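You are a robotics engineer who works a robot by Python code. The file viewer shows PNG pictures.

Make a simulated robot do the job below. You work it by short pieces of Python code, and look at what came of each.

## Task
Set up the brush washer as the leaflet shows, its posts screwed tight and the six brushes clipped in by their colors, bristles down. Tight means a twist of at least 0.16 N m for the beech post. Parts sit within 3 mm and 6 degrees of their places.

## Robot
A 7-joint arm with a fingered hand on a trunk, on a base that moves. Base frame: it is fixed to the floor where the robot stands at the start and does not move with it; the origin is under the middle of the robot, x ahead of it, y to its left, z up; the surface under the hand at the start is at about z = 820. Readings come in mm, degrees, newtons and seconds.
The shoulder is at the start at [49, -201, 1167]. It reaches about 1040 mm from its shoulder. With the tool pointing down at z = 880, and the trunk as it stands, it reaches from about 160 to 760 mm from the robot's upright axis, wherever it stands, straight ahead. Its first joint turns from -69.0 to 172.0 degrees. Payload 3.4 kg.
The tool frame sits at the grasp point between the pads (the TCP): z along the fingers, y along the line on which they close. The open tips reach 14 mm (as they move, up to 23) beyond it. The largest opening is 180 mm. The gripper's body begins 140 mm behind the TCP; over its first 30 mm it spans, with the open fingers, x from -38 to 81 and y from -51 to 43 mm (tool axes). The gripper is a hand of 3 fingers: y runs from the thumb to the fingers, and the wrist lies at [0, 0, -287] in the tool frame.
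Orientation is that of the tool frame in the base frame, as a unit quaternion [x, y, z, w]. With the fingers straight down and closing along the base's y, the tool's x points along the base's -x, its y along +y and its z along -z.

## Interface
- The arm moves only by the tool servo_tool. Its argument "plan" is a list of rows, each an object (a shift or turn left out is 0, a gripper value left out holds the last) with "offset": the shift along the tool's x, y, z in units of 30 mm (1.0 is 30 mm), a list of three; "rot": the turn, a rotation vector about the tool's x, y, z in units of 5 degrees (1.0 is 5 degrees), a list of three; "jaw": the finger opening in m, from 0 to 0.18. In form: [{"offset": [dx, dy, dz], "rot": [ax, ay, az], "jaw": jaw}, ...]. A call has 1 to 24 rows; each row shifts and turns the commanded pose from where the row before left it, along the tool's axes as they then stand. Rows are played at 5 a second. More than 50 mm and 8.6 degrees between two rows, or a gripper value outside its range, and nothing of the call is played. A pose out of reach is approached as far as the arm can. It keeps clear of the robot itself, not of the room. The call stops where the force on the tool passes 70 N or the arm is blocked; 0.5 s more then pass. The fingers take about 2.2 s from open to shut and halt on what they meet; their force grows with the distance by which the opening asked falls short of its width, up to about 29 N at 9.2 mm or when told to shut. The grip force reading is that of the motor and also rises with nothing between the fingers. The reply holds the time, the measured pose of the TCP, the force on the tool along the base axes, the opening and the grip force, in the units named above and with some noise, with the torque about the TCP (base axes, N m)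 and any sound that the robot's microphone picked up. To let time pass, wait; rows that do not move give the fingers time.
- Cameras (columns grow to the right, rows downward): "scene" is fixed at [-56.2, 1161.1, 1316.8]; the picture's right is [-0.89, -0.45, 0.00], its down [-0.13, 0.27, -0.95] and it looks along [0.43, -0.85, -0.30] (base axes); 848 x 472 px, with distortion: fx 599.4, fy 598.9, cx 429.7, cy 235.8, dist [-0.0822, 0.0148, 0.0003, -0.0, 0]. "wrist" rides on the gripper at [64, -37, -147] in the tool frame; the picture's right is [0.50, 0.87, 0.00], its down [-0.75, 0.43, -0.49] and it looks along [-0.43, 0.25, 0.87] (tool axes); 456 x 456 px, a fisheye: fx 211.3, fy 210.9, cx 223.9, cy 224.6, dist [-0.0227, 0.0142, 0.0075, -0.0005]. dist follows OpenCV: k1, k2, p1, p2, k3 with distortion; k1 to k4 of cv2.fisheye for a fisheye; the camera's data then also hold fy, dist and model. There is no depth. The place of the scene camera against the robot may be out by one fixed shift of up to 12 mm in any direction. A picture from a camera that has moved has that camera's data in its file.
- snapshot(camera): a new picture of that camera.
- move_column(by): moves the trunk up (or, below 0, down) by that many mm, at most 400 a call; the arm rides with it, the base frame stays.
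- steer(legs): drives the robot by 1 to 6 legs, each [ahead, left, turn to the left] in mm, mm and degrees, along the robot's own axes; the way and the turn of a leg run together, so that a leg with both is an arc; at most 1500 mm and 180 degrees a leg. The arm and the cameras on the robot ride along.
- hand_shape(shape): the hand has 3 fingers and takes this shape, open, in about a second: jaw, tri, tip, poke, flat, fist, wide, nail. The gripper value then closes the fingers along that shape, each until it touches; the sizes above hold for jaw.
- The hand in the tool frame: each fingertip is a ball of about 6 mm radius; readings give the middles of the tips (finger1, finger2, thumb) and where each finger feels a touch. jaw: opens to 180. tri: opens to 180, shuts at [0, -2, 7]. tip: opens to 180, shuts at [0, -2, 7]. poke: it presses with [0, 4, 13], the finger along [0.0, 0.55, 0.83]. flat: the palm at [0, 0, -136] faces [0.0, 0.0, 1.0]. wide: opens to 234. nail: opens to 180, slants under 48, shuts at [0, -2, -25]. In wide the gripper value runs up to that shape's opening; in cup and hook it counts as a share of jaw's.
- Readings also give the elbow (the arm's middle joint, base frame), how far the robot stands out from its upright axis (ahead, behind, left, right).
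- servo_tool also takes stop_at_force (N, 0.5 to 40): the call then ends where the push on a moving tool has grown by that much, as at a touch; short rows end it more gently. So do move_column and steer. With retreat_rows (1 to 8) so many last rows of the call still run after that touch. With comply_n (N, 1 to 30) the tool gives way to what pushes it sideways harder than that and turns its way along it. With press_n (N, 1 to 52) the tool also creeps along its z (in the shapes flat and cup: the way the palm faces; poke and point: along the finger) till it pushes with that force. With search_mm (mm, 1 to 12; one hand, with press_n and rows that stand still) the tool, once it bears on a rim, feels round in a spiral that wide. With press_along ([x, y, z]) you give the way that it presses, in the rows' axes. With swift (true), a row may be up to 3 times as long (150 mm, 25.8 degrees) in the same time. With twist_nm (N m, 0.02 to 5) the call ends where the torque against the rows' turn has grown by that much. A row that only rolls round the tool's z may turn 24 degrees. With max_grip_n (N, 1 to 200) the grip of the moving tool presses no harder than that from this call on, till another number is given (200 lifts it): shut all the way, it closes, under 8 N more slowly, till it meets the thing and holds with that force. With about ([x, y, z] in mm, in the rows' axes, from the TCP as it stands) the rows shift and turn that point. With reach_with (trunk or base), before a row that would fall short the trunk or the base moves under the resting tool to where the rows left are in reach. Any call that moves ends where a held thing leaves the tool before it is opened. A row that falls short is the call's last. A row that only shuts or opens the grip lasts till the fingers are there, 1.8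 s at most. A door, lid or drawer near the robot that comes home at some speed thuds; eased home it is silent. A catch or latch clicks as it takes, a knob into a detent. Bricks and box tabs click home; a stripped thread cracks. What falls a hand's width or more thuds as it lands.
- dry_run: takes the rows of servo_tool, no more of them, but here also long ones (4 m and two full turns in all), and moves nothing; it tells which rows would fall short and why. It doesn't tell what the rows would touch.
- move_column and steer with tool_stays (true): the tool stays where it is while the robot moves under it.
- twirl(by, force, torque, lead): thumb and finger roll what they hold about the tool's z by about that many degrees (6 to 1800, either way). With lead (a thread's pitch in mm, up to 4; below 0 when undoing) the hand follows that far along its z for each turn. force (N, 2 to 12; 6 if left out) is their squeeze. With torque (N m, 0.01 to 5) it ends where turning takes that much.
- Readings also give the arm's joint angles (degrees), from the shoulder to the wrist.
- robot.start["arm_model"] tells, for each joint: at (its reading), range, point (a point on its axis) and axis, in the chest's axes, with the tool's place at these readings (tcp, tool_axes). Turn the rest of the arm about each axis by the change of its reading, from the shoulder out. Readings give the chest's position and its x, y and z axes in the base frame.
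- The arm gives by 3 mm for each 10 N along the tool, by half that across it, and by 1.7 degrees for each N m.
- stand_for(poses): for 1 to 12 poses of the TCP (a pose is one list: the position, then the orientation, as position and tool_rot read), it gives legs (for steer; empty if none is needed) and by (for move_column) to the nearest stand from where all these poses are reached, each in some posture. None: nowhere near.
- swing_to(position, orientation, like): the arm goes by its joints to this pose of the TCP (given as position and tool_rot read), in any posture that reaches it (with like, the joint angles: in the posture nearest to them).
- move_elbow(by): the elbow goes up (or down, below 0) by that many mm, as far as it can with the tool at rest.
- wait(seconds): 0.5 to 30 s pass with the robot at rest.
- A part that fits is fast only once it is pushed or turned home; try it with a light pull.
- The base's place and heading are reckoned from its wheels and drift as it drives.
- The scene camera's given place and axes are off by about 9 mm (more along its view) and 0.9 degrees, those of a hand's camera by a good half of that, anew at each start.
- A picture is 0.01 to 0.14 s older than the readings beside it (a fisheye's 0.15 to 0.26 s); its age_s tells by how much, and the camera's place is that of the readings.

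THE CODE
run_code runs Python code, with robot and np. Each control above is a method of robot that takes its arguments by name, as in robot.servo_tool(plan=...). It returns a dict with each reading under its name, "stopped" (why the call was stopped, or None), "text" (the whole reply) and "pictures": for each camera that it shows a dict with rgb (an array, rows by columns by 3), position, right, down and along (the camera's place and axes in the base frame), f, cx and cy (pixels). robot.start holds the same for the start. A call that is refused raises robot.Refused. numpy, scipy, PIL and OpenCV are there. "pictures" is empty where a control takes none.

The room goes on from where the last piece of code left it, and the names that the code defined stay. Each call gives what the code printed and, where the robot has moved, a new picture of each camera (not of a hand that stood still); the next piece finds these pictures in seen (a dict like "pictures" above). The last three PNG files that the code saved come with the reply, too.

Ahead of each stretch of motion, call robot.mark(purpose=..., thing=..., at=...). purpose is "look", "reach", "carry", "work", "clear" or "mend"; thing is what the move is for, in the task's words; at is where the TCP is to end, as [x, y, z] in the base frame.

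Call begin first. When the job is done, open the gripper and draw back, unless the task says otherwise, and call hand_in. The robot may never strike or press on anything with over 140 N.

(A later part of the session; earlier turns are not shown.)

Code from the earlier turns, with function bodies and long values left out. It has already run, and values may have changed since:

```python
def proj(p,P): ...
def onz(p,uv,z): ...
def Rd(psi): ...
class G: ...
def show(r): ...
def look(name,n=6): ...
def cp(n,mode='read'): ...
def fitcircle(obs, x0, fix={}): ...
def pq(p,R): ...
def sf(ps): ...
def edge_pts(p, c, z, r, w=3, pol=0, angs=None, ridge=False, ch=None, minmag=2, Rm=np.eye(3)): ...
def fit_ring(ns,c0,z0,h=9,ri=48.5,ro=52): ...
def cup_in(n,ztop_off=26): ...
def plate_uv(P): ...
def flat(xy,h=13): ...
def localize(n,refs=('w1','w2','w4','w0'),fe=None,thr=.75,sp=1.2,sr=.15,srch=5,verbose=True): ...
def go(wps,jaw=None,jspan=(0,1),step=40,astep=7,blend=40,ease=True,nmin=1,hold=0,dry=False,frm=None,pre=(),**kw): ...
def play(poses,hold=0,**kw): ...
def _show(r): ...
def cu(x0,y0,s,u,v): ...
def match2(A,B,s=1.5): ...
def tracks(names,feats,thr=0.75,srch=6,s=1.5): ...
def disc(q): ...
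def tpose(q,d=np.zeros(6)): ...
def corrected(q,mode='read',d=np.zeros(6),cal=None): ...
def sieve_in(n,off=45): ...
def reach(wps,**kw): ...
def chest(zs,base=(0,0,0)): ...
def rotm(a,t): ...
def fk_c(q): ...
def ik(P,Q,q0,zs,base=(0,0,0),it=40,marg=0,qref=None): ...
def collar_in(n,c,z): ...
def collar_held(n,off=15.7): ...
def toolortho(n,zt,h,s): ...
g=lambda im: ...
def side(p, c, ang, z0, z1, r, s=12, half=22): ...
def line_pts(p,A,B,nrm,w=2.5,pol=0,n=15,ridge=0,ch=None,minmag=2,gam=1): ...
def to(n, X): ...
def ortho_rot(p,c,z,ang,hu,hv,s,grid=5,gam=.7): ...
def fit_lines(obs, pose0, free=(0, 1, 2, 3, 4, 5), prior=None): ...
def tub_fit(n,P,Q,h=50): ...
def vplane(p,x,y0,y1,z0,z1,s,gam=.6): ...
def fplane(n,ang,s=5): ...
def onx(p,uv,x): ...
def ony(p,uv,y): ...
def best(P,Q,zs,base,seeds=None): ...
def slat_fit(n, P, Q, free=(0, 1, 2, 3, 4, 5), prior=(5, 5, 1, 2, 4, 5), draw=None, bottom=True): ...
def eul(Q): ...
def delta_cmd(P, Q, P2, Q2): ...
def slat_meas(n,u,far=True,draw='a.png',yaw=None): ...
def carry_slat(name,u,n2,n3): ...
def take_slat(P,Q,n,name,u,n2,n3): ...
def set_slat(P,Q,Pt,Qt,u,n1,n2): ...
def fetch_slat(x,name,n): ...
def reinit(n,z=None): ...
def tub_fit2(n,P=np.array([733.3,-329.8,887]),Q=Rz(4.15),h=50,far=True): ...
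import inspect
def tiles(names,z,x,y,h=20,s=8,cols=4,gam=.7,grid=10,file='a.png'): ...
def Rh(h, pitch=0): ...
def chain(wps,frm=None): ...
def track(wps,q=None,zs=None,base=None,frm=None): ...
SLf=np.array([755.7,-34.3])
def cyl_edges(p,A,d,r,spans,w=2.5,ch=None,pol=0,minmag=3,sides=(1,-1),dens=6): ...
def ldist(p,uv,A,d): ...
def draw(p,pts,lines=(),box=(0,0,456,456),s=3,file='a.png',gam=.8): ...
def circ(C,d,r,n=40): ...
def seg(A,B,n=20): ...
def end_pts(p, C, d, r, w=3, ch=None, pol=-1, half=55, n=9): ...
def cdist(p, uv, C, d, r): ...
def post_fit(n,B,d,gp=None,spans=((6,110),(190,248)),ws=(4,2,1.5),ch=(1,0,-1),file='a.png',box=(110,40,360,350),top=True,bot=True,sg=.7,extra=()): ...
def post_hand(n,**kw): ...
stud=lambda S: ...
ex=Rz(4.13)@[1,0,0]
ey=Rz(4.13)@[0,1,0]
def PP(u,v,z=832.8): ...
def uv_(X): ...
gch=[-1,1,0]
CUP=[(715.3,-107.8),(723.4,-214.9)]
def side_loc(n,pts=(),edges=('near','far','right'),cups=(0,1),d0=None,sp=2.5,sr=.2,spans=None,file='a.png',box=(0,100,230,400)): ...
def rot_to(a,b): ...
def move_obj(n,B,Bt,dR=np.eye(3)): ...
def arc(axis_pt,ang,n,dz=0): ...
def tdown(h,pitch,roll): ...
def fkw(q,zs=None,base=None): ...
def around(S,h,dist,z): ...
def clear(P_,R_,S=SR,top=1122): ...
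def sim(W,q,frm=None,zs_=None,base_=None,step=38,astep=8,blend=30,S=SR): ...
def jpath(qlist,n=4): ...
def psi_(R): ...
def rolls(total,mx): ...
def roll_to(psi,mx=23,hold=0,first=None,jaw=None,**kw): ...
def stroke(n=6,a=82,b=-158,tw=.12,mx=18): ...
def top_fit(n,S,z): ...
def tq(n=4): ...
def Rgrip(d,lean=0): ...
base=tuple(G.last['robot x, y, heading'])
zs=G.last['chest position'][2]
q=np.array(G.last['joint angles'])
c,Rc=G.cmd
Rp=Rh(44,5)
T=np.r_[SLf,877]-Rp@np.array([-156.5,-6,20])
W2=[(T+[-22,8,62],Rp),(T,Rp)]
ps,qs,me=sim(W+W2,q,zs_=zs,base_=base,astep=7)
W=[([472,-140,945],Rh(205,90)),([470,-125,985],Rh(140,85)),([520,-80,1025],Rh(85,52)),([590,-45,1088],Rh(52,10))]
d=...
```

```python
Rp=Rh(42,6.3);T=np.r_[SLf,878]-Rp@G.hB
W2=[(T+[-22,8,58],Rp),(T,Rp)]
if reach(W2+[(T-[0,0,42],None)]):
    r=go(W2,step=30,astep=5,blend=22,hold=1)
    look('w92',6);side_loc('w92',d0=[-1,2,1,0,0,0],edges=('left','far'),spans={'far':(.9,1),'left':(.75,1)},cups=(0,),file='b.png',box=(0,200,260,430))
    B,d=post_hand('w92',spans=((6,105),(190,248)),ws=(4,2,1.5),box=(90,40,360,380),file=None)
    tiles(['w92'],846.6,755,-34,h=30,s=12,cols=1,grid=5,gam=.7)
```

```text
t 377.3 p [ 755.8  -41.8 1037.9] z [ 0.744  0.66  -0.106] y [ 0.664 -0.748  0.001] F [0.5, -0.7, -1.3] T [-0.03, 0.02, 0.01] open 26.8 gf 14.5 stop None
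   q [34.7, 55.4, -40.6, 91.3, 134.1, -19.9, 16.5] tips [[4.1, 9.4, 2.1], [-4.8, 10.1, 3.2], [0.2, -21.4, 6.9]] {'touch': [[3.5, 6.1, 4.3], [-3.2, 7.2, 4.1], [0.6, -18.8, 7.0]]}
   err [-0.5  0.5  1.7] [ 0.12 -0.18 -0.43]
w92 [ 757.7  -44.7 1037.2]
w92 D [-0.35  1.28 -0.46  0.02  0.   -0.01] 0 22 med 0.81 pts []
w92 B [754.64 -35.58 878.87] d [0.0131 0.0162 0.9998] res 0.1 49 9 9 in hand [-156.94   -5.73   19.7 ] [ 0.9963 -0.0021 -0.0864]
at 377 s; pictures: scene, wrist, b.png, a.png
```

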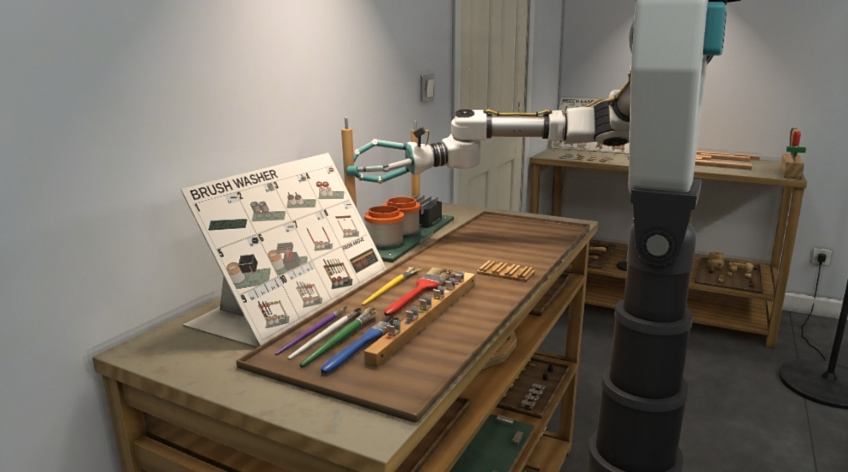

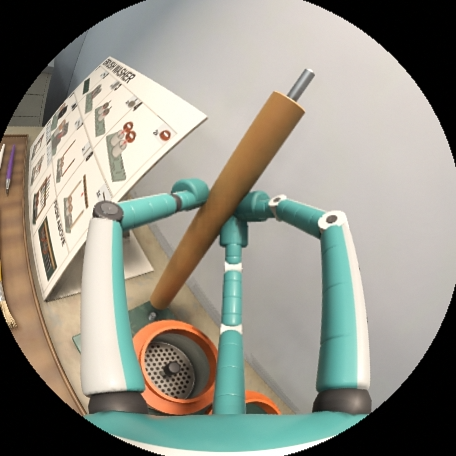

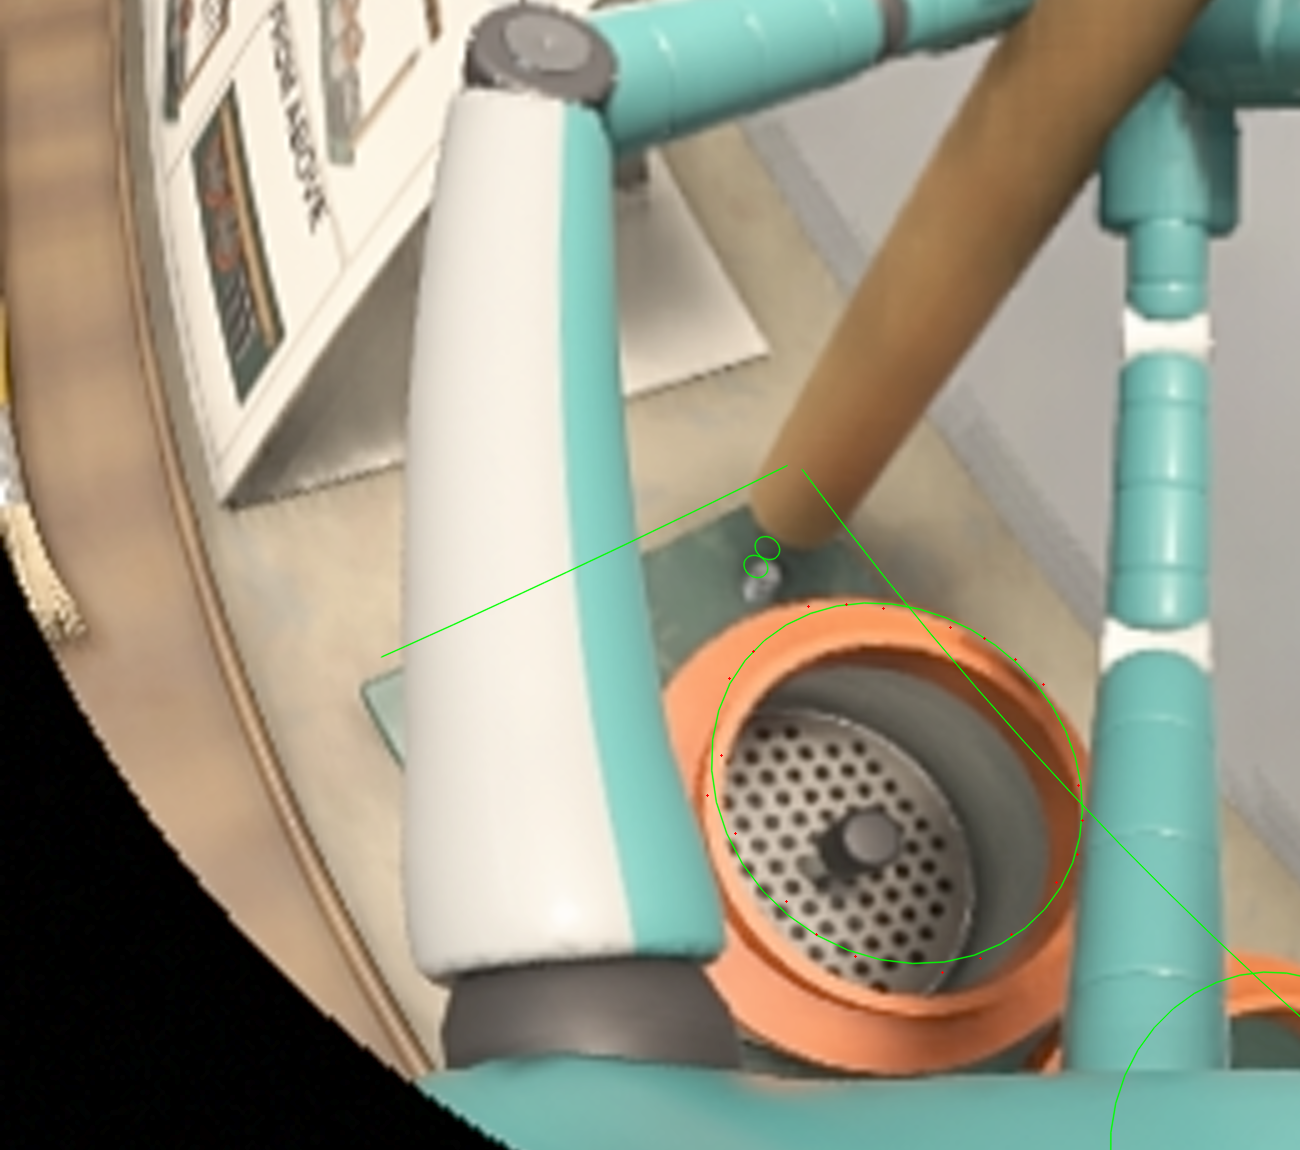

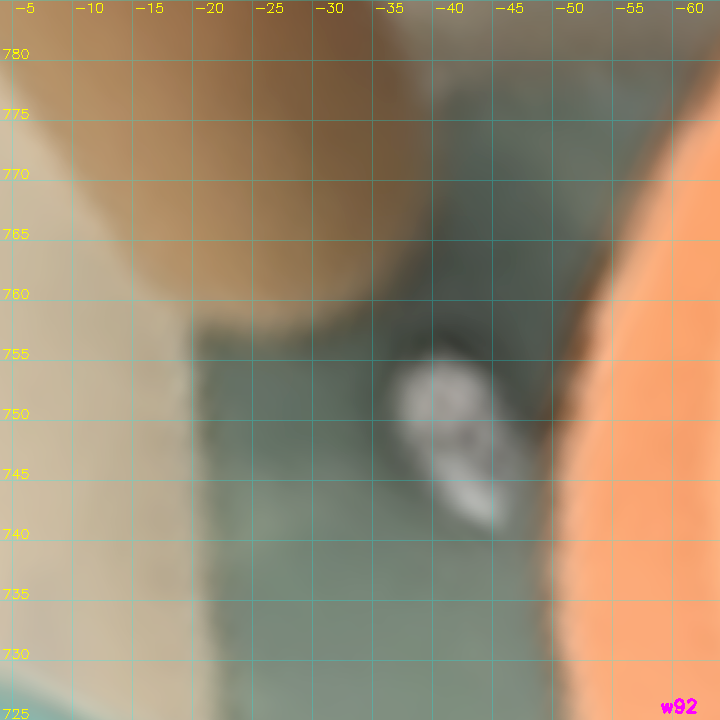

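```python
uvS=proj(cp('w92'),np.array([751.6,-41.0,846.6]))
src=inspect.getsource(side_loc).replace('d[:3]/sp,d[3:]/sr','(d[:3]-G.D0[:3])/sp,(d[3:]-G.D0[3:])/sr');exec(src)
G.D0=np.array([3.,8,1,0,0,0])
SPL={'far':(.87,.94),'left':(.62,.85),'near':(.93,1)}
side_loc('w92',pts=[(np.r_[SLf,846.6],uvS)],d0=G.D0,edges=('left','far','near'),spans=SPL,cups=(0,),file='b.png',box=(0,200,260,430),sp=3.5,sr=.25)
B,d=post_hand('w92',spans=((6,105),(190,248)),ws=(2,1.5),box=(90,40,360,380),file=None)
print(onz(cp('w92'),uvS,846.6))
tiles(['w92','w1'],832.8,730,-40,h=100,s=3.5,cols=2,grid=20,gam=.7);tiles(['w92','w40'],924,715,-108,h=60,s=5,cols=2,grid=10,gam=1,file='c.png')
```

```text
w92 D [ 4.92  8.53 -1.35 -0.09  0.19  0.11] 5 30 med 0.33 pts [-0.085  0.02 ]
w92 B [759.36 -28.61 877.97] d [0.0164 0.018  0.9997] res 0.09 49 9 9 in hand [-156.95   -5.75   19.7 ] [ 0.9963 -0.002  -0.0865]
[755.83360861 -34.32353966 846.6       ]
at 377 s; pictures: b.png, a.png, c.png
```

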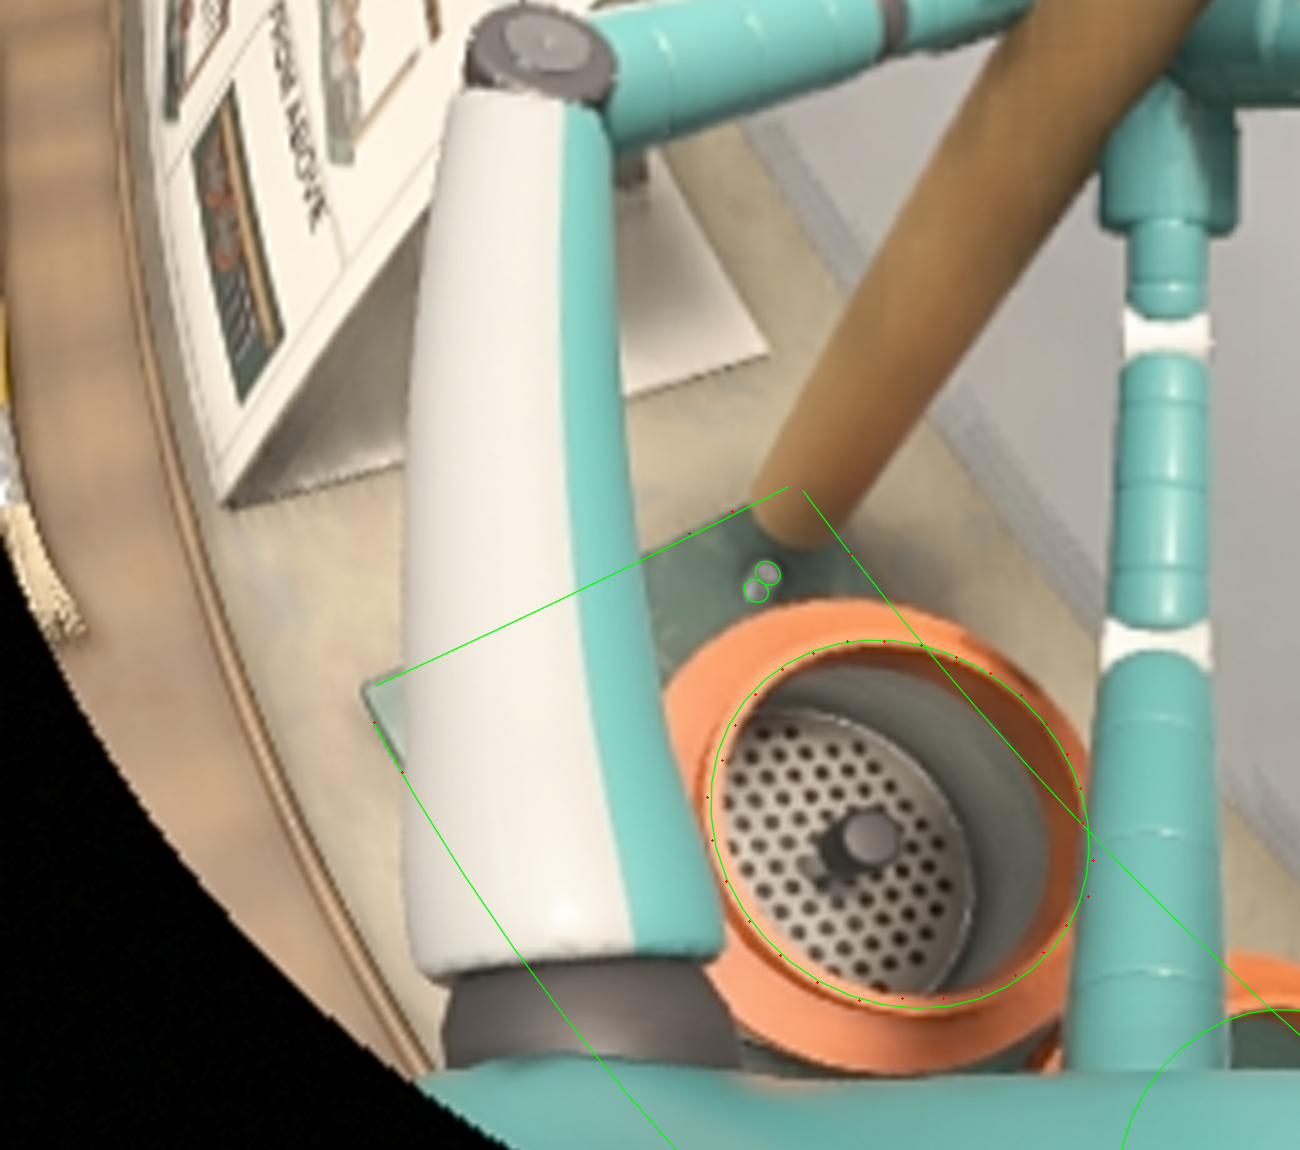

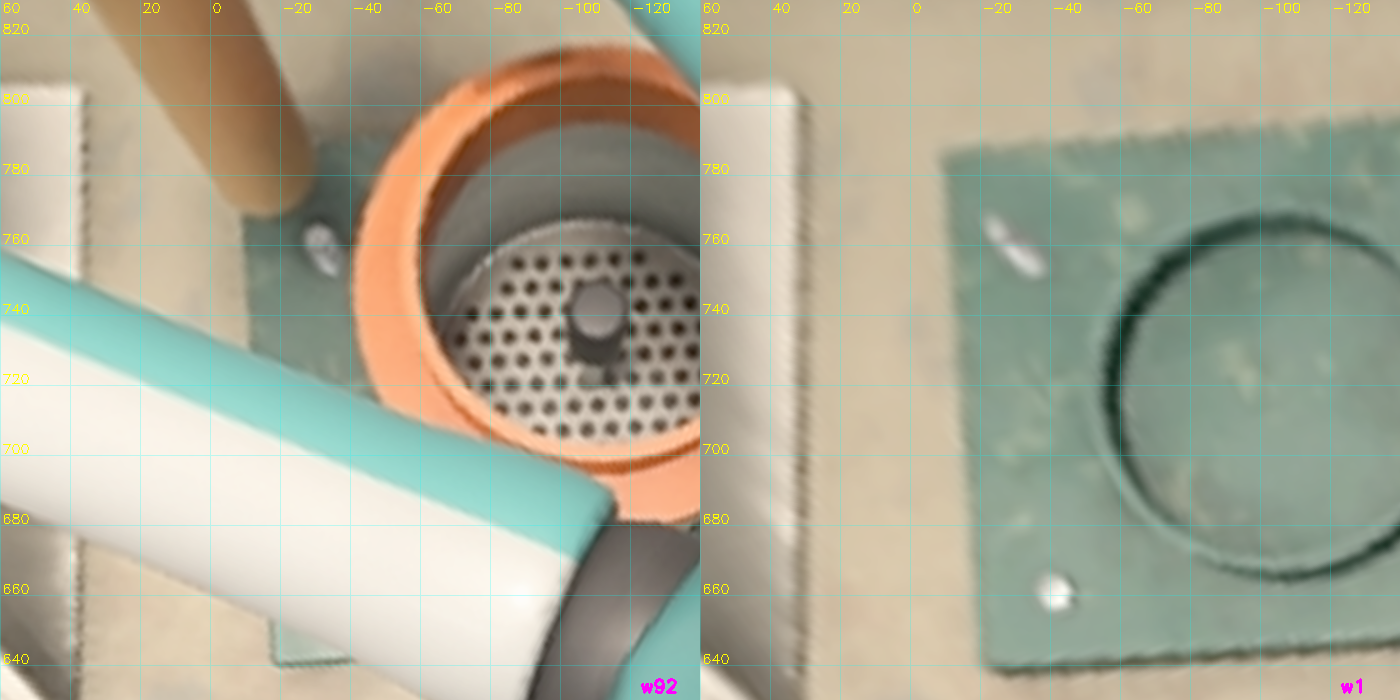

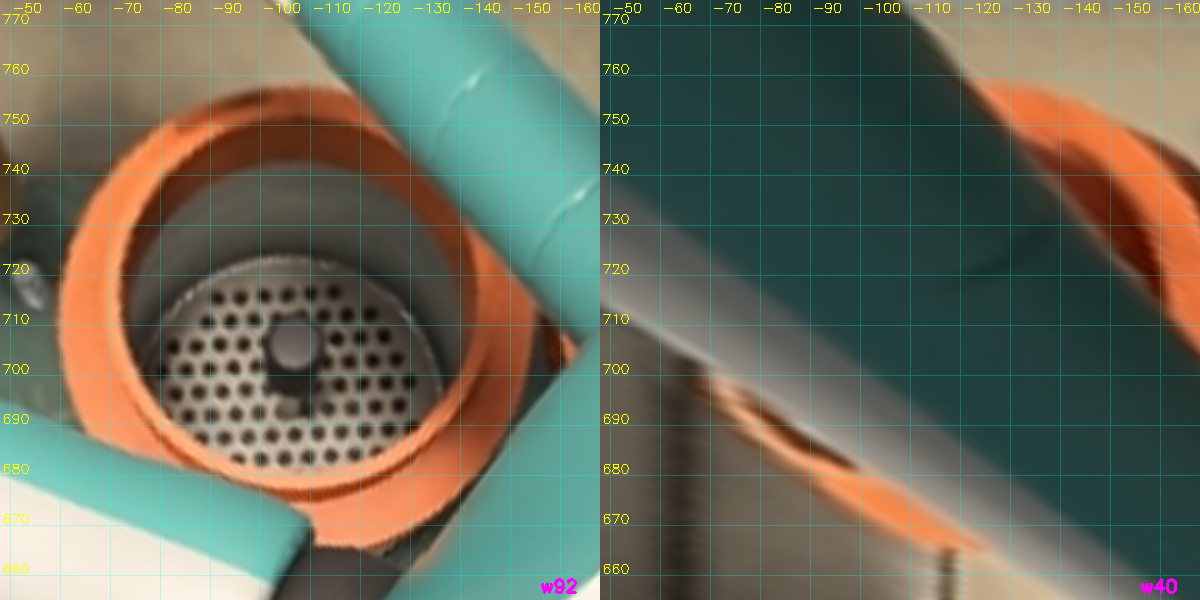

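```python
G.D0=np.array([4.5,8,-.5,0,0,0])
t,Rt=move_obj('w92',B,np.r_[755.8,-34.3,853],rot_to(d,[0,0,1]))
r=go([(t+[0,0,8],Rt),(t,Rt)],step=6,astep=1,blend=0,hold=1)
look('w93',6);side_loc('w93',d0=G.D['w92'],edges=('left','far','near'),spans=SPL,cups=(0,),file='b.png',box=(0,200,260,430),sp=2,sr=.2)
B,d=post_hand('w93',spans=((6,105),(190,248)),ws=(3,1.5),file=None)
tiles(['w92','w93'],832.8,760,-34,h=32,s=12,cols=2,grid=5,gam=.6)
```

```text
t 379.0 p [ 753.   -50.6 1013.9] z [ 0.744  0.663 -0.081] y [ 0.665 -0.746 -0.002] F [-0.4, 0.9, -1.3] T [0.04, -0.04, 0.02] open 26.8 gf 14.4 stop None
   q [28.9, 51.9, -33.4, 87.5, 136.2, -24.4, 9.7] tips [[4.1, 9.4, 2.1], [-4.8, 10.1, 3.2], [0.2, -21.4, 6.9]] {'touch': [[4.4, 7.0, 3.6], [-2.7, 6.4, 3.4], [0.9, -19.7, 7.1]]}
   err [2.8 0.3 2.8] [ 0.17 -0.21 -0.29]
w93 [ 753.   -52.2 1014.4]
w93 D [ 3.3   9.01 -0.55 -0.02  0.07  0.01] 5 28 med 0.37 pts []
w93 B [756.91 -33.14 855.62] d [-0.0014 -0.0017  1.    ] res 0.1 41 4 9 in hand [-156.87   -5.71   19.41] [ 0.9964 -0.002  -0.0842]
at 379 s; pictures: scene, wrist, b.png, a.png
```

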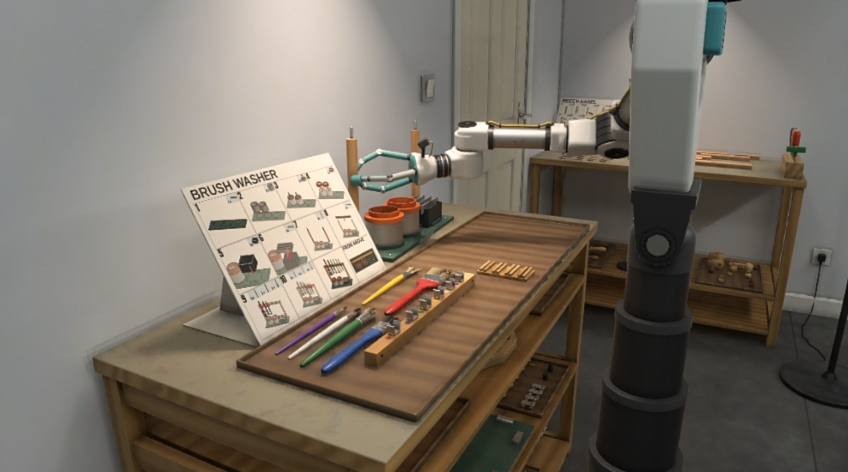

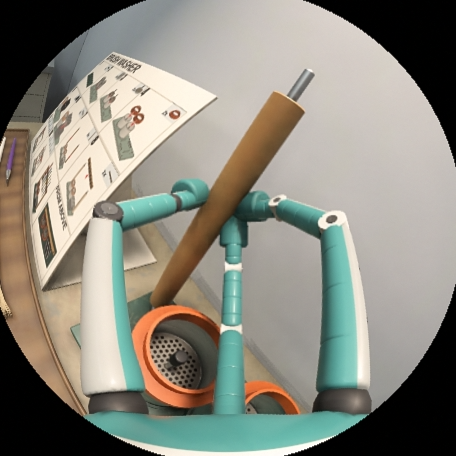

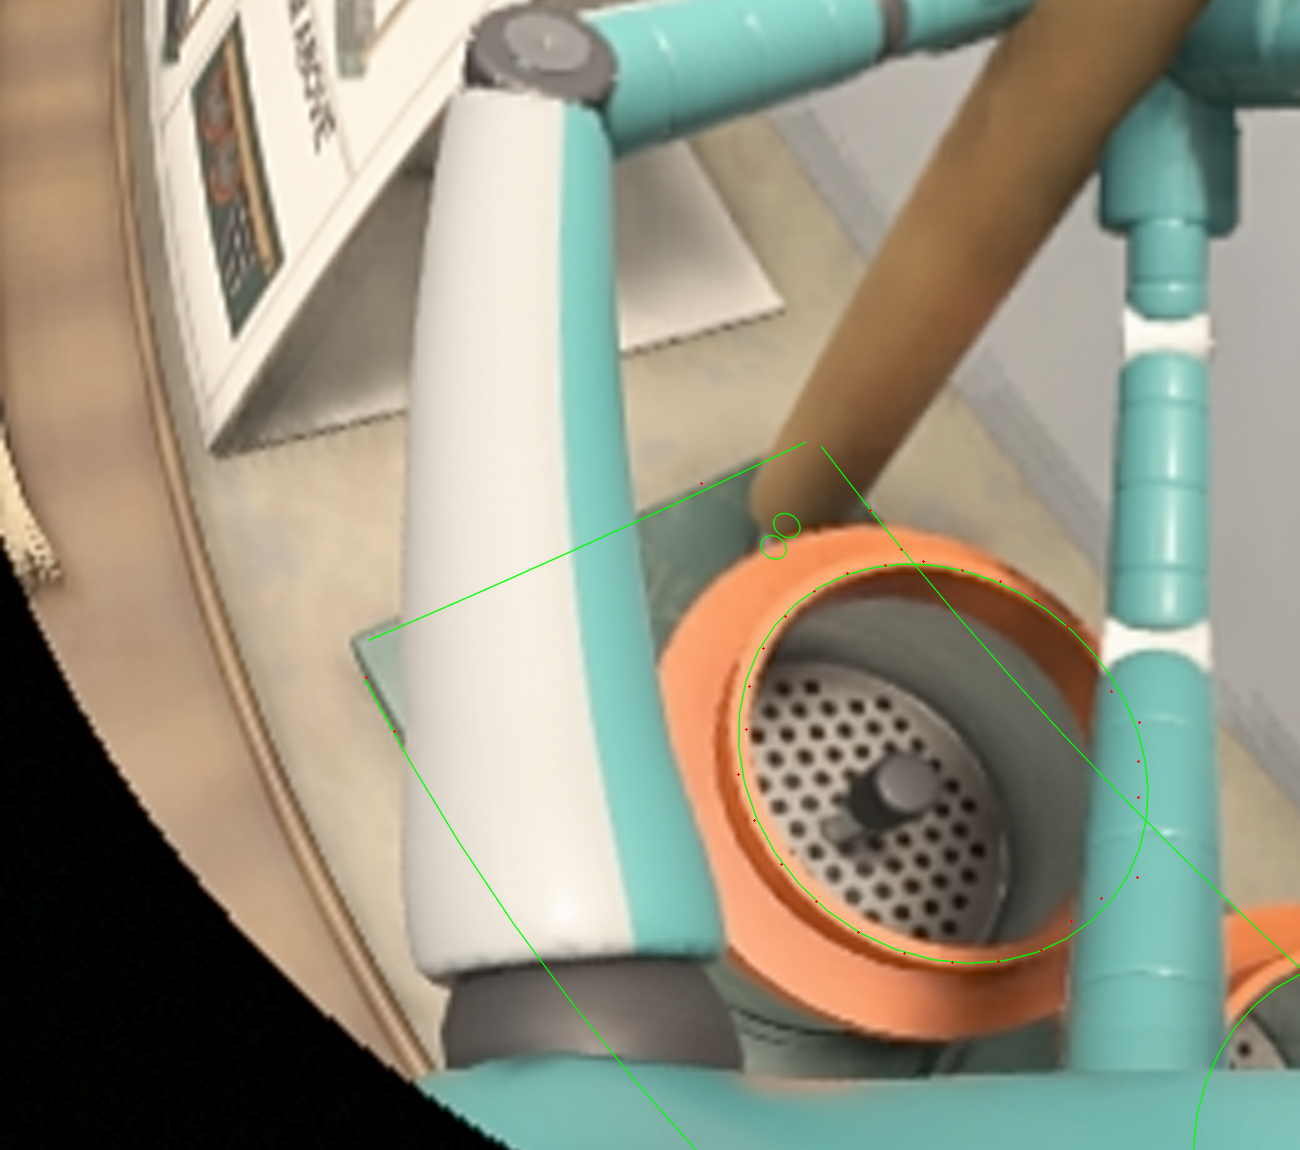

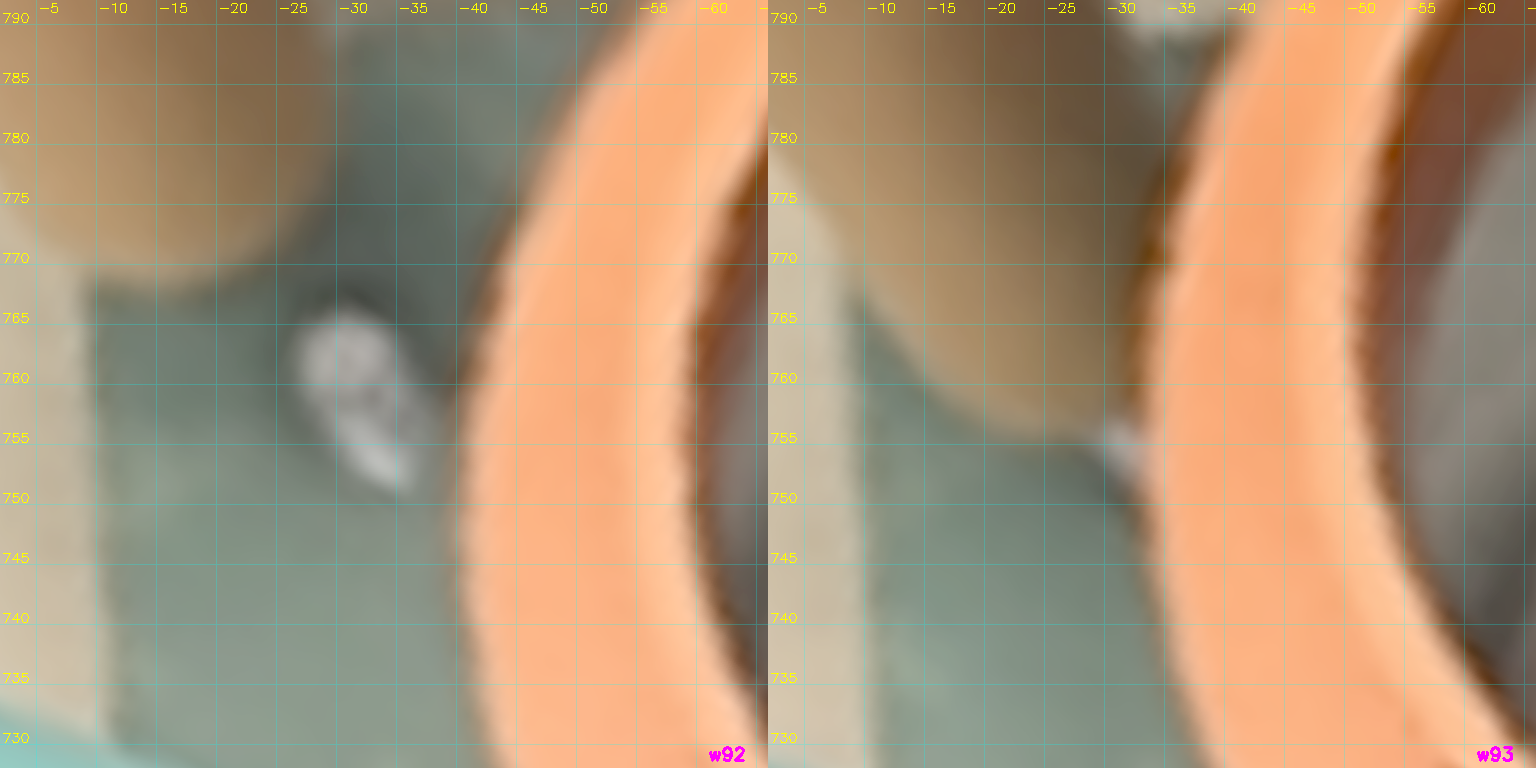

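```python
c,Rc=G.cmd
r=go([(c+[-1.2,-.5,-4],Rc),(c+[-1.2,-.5,-22],Rc)],step=2.2,blend=0,ease=False,stop_at_force=2.5)
look('w94',6);side_loc('w94',d0=G.D['w93'],edges=('left','far','near'),spans=SPL,cups=(0,),file=None,sp=2,sr=.2)
B,d=post_hand('w94',spans=((20,105),(190,248)),ws=(3,1.5),bot=False,box=(90,40,360,400))
```

```text
t 380.9 p [ 749.3  -50.4 1004.7] z [ 0.744  0.663 -0.081] y [ 0.665 -0.746 -0.002] F [0.5, 0.1, 0.0] T [-0.03, -0.01, -0.01] open 26.8 gf 14.3 stop stopped in row 7: the force on the tool changed by as much as was asked; the commanded pose now lies on the row's line, as far along as the tool got
   q [27.8, 51.0, -32.2, 86.7, 136.1, -25.3, 8.6] tips [[4.1, 9.4, 2.1], [-4.2, 10.1, 2.7], [0.2, -21.4, 6.9]] {'touch': [[4.4, 7.3, 4.2], [-4.3, 7.4, 3.5], [-0.6, -19.6, 6.6]]}
   err [0.3 1.  0. ] [ 0.17 -0.21 -0.29]
w94 [ 749.   -51.5 1004.2]
w94 D [ 5.    8.18 -0.51 -0.1   0.04  0.02] 4 27 med 0.44 pts []
w94 B [754.67 -33.7  846.28] d [-0.0029 -0.0014  1.    ] res 0.1 39 0 9 in hand [-156.58   -5.77   19.26] [ 0.9963 -0.0021 -0.0853]
at 381 s; pictures: scene, wrist, a.png
```

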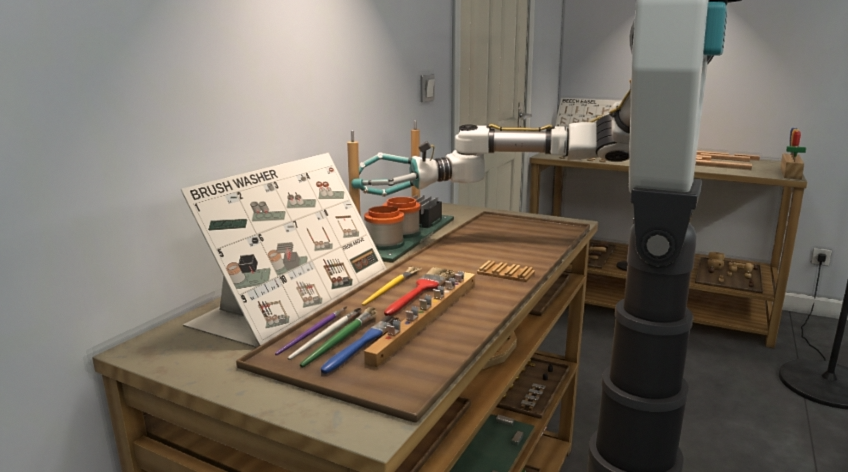

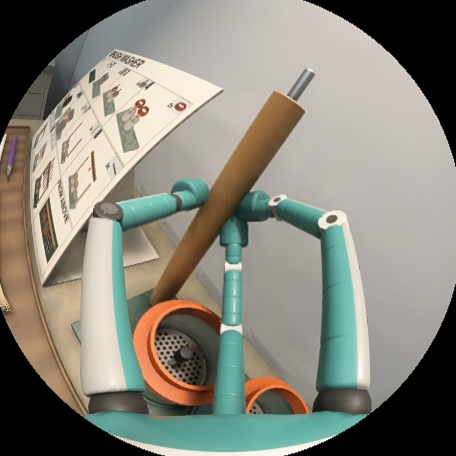

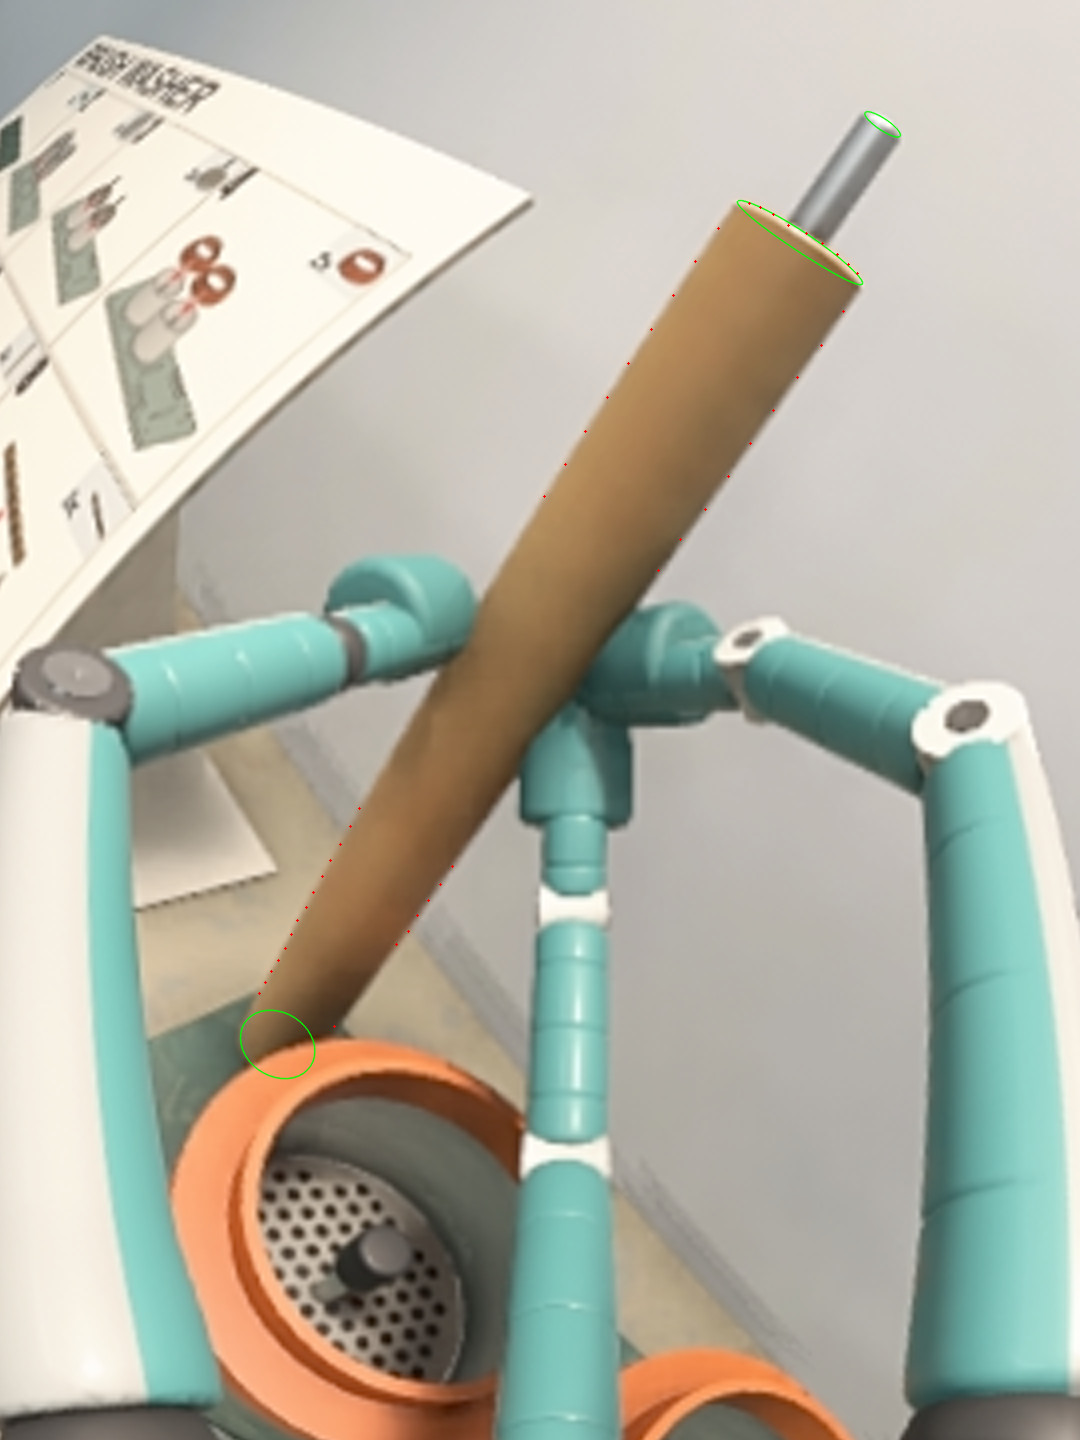

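```python
def ring_in(n,c0,z=924,r=35.7):
    q=cp(n);e=edge_pts(q,c0,z,r,w=2,pol=1,ch=[1,1,0],angs=np.arange(0,360,6),minmag=6);return fitcircle([(q,e,0,0)],[*c0,z,r],fix={2:z}),len(e)
for n in ['w92','w93','w94']:
    q=cp(n);print(n,ring_in(n,CUP[0]),q['P'].round(1))
    for nm,A,B_,nr,k in [('far',PP(33.6,150),PP(33.6,175),ex,0),('near',PP(-115.3,185),PP(-115.3,203),-ex,0),('left',PP(-25,208),PP(8,208),ey,1),('left2',PP(-112,208),PP(-106,208),ey,1)]:
        e=line_pts(q,A,B_,nr,w=3,pol=-1 if nm!='near' else 1,n=8,ch=gch if nm=='x' else [-1,-1,-1] if nm!='near' else [1,1,1],minmag=1.5)
        v=np.array([uv_(onz(q,x,832.8)) for x in e]).reshape(-1,2);print('    ',nm,np.round(v[:,k],1))
tiles(['w92','w93','w94'],832.8,745,-25,h=32,s=9,cols=3,grid=5,gam=1)
tiles(['w92','w93','w94'],823,805,35,h=25,s=11,cols=3,grid=5,gam=1,file='b.png')
```

```text
w92 ((array([ 716.13, -107.67,  924.  ,   35.74]), np.float64(0.11)), 55) [ 761.5  -34.3 1036.1]
     far [35.6 32.1 36.4]
     near [-115.8 -115.3 -115.3 -115.4 -115.3 -115.3 -115.3 -115.2]
     left [209.1 210.2 209.5 209.9 210.1 209.6 209.5 209.6]
     left2 [210.5 210.5 210.4 210.4 210.4 210.5 210.4 210.2]
w93 ((array([ 715.83, -106.8 ,  924.  ,   35.46]), np.float64(0.22)), 51) [ 756.1  -42.  1013.5]
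     far [34.6 31.7 31.9 32.6 34.3]
     near [-115.1 -115.  -115.1 -115.1 -115.1 -115.1 -115.1 -115. ]
     left [210.6 210.4 210.2 210.2 210.1 210.3 210.2 209.9]
     left2 [210.8 210.9 210.8 210.9 210.9]
w94 ((array([ 715.82, -106.86,  924.  ,   35.44]), np.float64(0.14)), 45) [ 753.9  -42.4 1003.9]
     far [36.2 34.9 30.9 32.5]
     near [-115.5 -115.2 -115.2 -115.1 -115.1 -115.2 -115.2 -115.1]
     left [210.4 210.  209.7 209.9 210.  210.1 210.  210. ]
     left2 [210.5 210.6 210.6 210.6 210.6 210.7 210.7 210.8]
at 381 s; pictures: a.png, b.png
```

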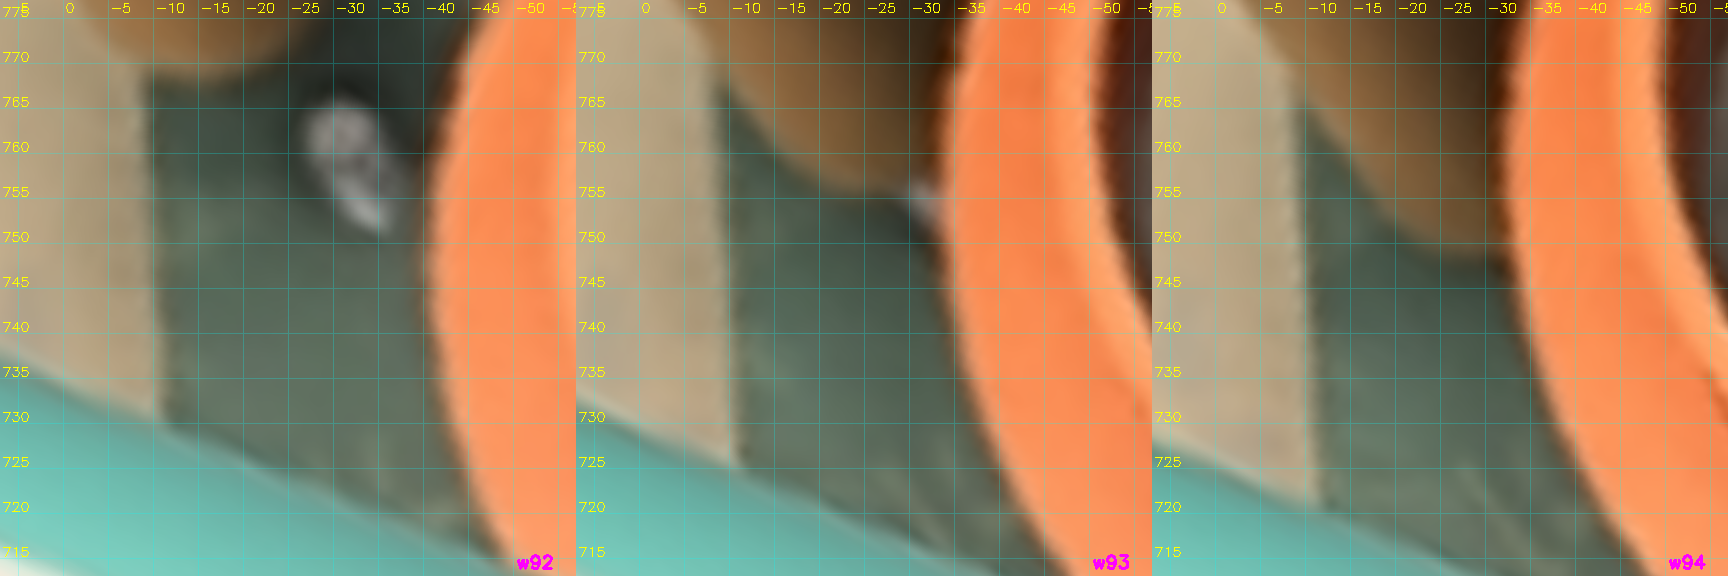

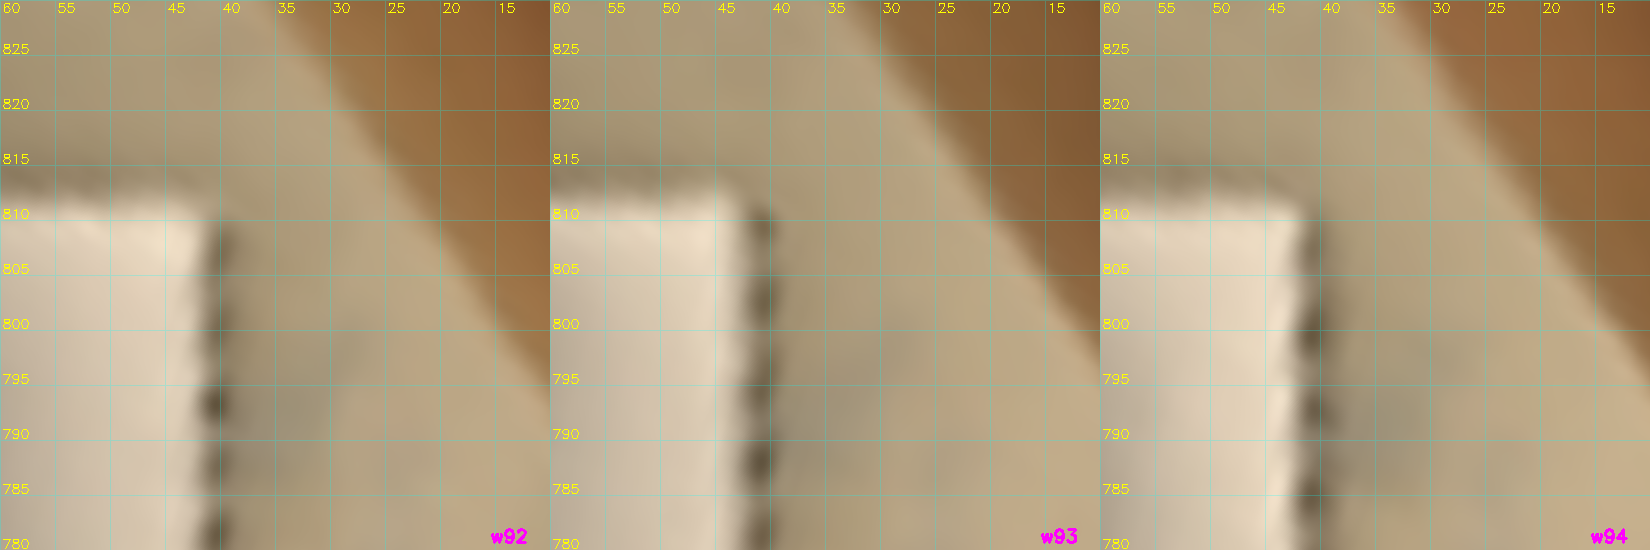

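```python
def relreg(n,ref=(715.82,-106.86)):
    side_loc(n,d0=G.D['w94'],edges=('left','far','near'),spans=SPL,cups=(0,),file=None,sp=2,sr=.2)
    v=ring_in(n,CUP[0])[0][0];B,d=post_hand(n,spans=((20,105),(190,248)),ws=(2,1.5),bot=False,file=None)
    e=np.array([756.1,-33.9])+(v[:2]-ref)*.7-B[:2];print('ring',v,'to go',e.round(2));return B,d,e
c,Rc=G.cmd
r=go([(c+[1.4,-.2,2.2],Rc)],step=1.5,ease=False,hold=1)
look('w95',6);B,d,e=relreg('w95')
```

```text
t 381.6 p [ 750.9  -50.7 1005.4] z [ 0.742  0.666 -0.082] y [ 0.668 -0.744 -0.003] F [-0.1, -0.1, -1.6] T [-0.01, 0.0, -0.05] open 26.8 gf 13.9 stop None
   q [28.0, 51.0, -32.4, 86.7, 136.0, -25.2, 8.8] tips [[4.1, 9.4, 2.1], [-4.2, 10.1, 2.7], [0.2, -21.4, 6.9]] {'touch': [[4.8, 7.4, 4.2], [-2.7, 7.2, 4.0], [0.6, -18.7, 7.0]]}
   err [ 0.5  0.9 -1.5] [ 0.14 -0.13 -0.11]
w95 [ 750.5  -50.7 1005. ]
w95 D [ 3.87  8.13 -1.47 -0.05 -0.01 -0.04] 6 27 med 0.55 pts []
w95 B [754.81 -34.29 846.01] d [0.001  0.0049 1.    ] res 0.1 38 0 9 in hand [-156.68   -5.43   18.56] [ 0.9969 -0.004  -0.0783]
ring [ 716.15 -107.31  924.     35.36] to go [1.52 0.07]
at 382 s; pictures: scene, wrist
```

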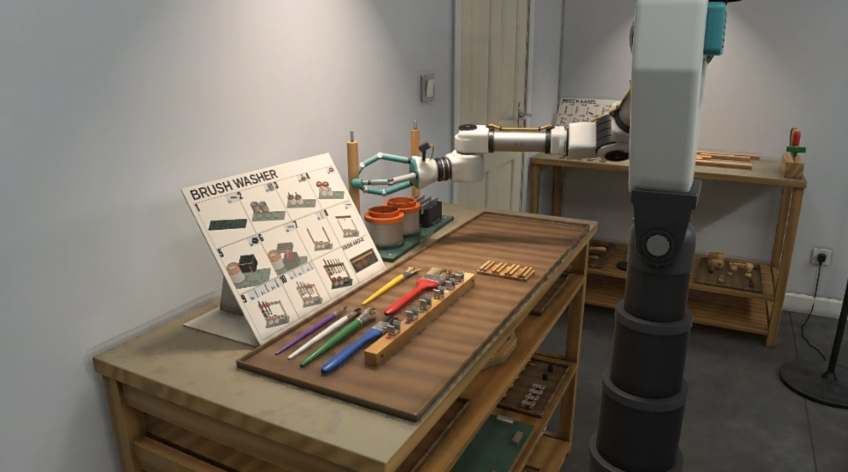

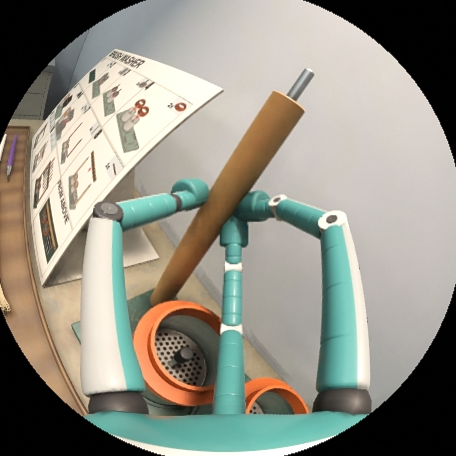

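```python
c,Rc=G.cmd
r=go([(c+[.2,0,1.2],Rc),(c+[1.5,.1,1.2],Rc)],step=1.3,blend=0,ease=False,hold=1)
look('w96',6);B,d,e=relreg('w96')
if np.linalg.norm(e)<.8:
    c,Rc=G.cmd
    r=go([(c+[e[0]*.5,e[1]*.5,-14],Rc)],step=2,ease=False,stop_at_force=2.5)
    look('w97',6);B,d,e=relreg('w97')
```

```text
t 382.5 p [ 751.8  -52.8 1008.4] z [ 0.743  0.664 -0.084] y [ 0.666 -0.746 -0.002] F [-0.5, 1.0, -1.6] T [-0.01, 0.02, -0.04] open 26.8 gf 14.0 stop None
   q [28.3, 51.1, -32.5, 86.6, 135.9, -25.3, 9.0] tips [[4.1, 9.4, 2.1], [-4.2, 10.1, 2.7], [0.2, -21.4, 6.9]] {'touch': [[4.0, 6.7, 4.2], [-2.5, 6.7, 3.9], [0.3, -19.5, 7.0]]}
   err [-0.1 -1.3  0.3] [ 0.04 -0.09 -0.21]
w96 [ 752.7  -53.  1008.2]
w96 D [ 3.48  9.93 -1.87 -0.07  0.11  0.01] 6 26 med 0.34 pts []
w96 B [755.89 -35.42 848.57] d [0.002  0.0096 1.    ] res 0.08 38 0 9 in hand [-156.82   -4.87   18.39] [ 0.997  -0.0074 -0.0768]
ring [ 715.84 -106.8   924.     35.36] to go [0.22 1.56]
at 382 s; pictures: scene, wrist
```

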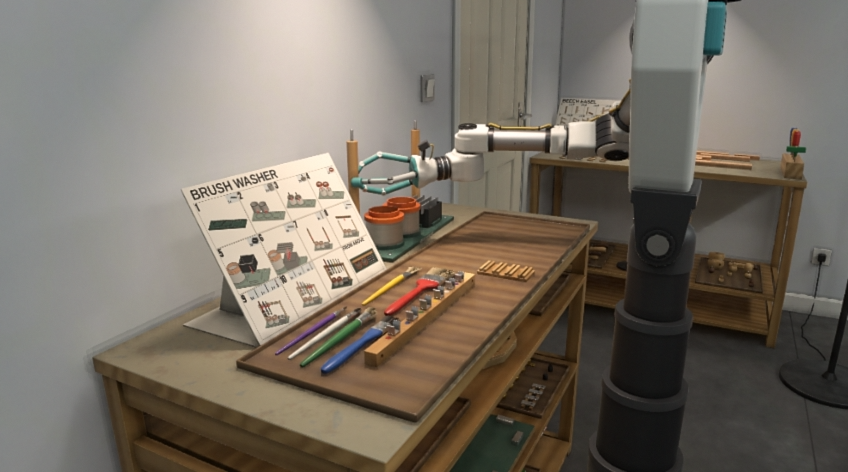

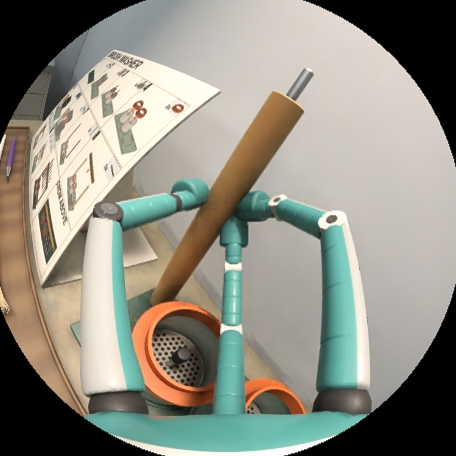

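```python
c,Rc=G.cmd
r=go([(c+[.2,.9,-1.6],Rc)],step=1,ease=False,hold=1)
look('w97',6);B,d,e=relreg('w97')
if np.linalg.norm(e)<1.0:
    c,Rc=G.cmd
    r=go([(c+[e[0]*.6,e[1]*.6,-1],Rc),(c+[e[0]*.6,e[1]*.6,-13],Rc)],step=1.6,blend=0,ease=False,stop_at_force=2.5)
    look('w98',6);B,d,e=relreg('w98')
```

```text
t 383.1 p [ 750.9  -50.4 1007.3] z [ 0.745  0.662 -0.083] y [ 0.664 -0.748 -0.001] F [0.1, -0.2, -1.2] T [0.0, -0.03, -0.03] open 26.8 gf 14.4 stop None
   q [28.2, 51.0, -32.5, 86.7, 135.8, -25.1, 9.0] tips [[4.1, 9.4, 2.1], [-4.2, 10.1, 2.7], [0.2, -21.4, 6.9]] {'touch': [[3.7, 7.0, 4.8], [-3.7, 6.9, 4.0], [0.1, -19.0, 7.4]]}
   err [-1.2  0.2  0.8] [ 0.06 -0.17 -0.39]
w97 [ 753.6  -51.6 1007.9]
w97 D [ 4.2   8.43 -1.94 -0.05  0.07  0.03] 5 28 med 0.63 pts []
w97 B [757.1  -35.   847.82] d [-0.0019  0.009   1.    ] res 0.08 39 0 9 in hand [-156.82   -4.8    18.5 ] [ 0.9969 -0.008  -0.0785]
ring [ 715.33 -106.56  924.     35.28] to go [-1.35  1.31]
at 383 s; pictures: scene, wrist
```

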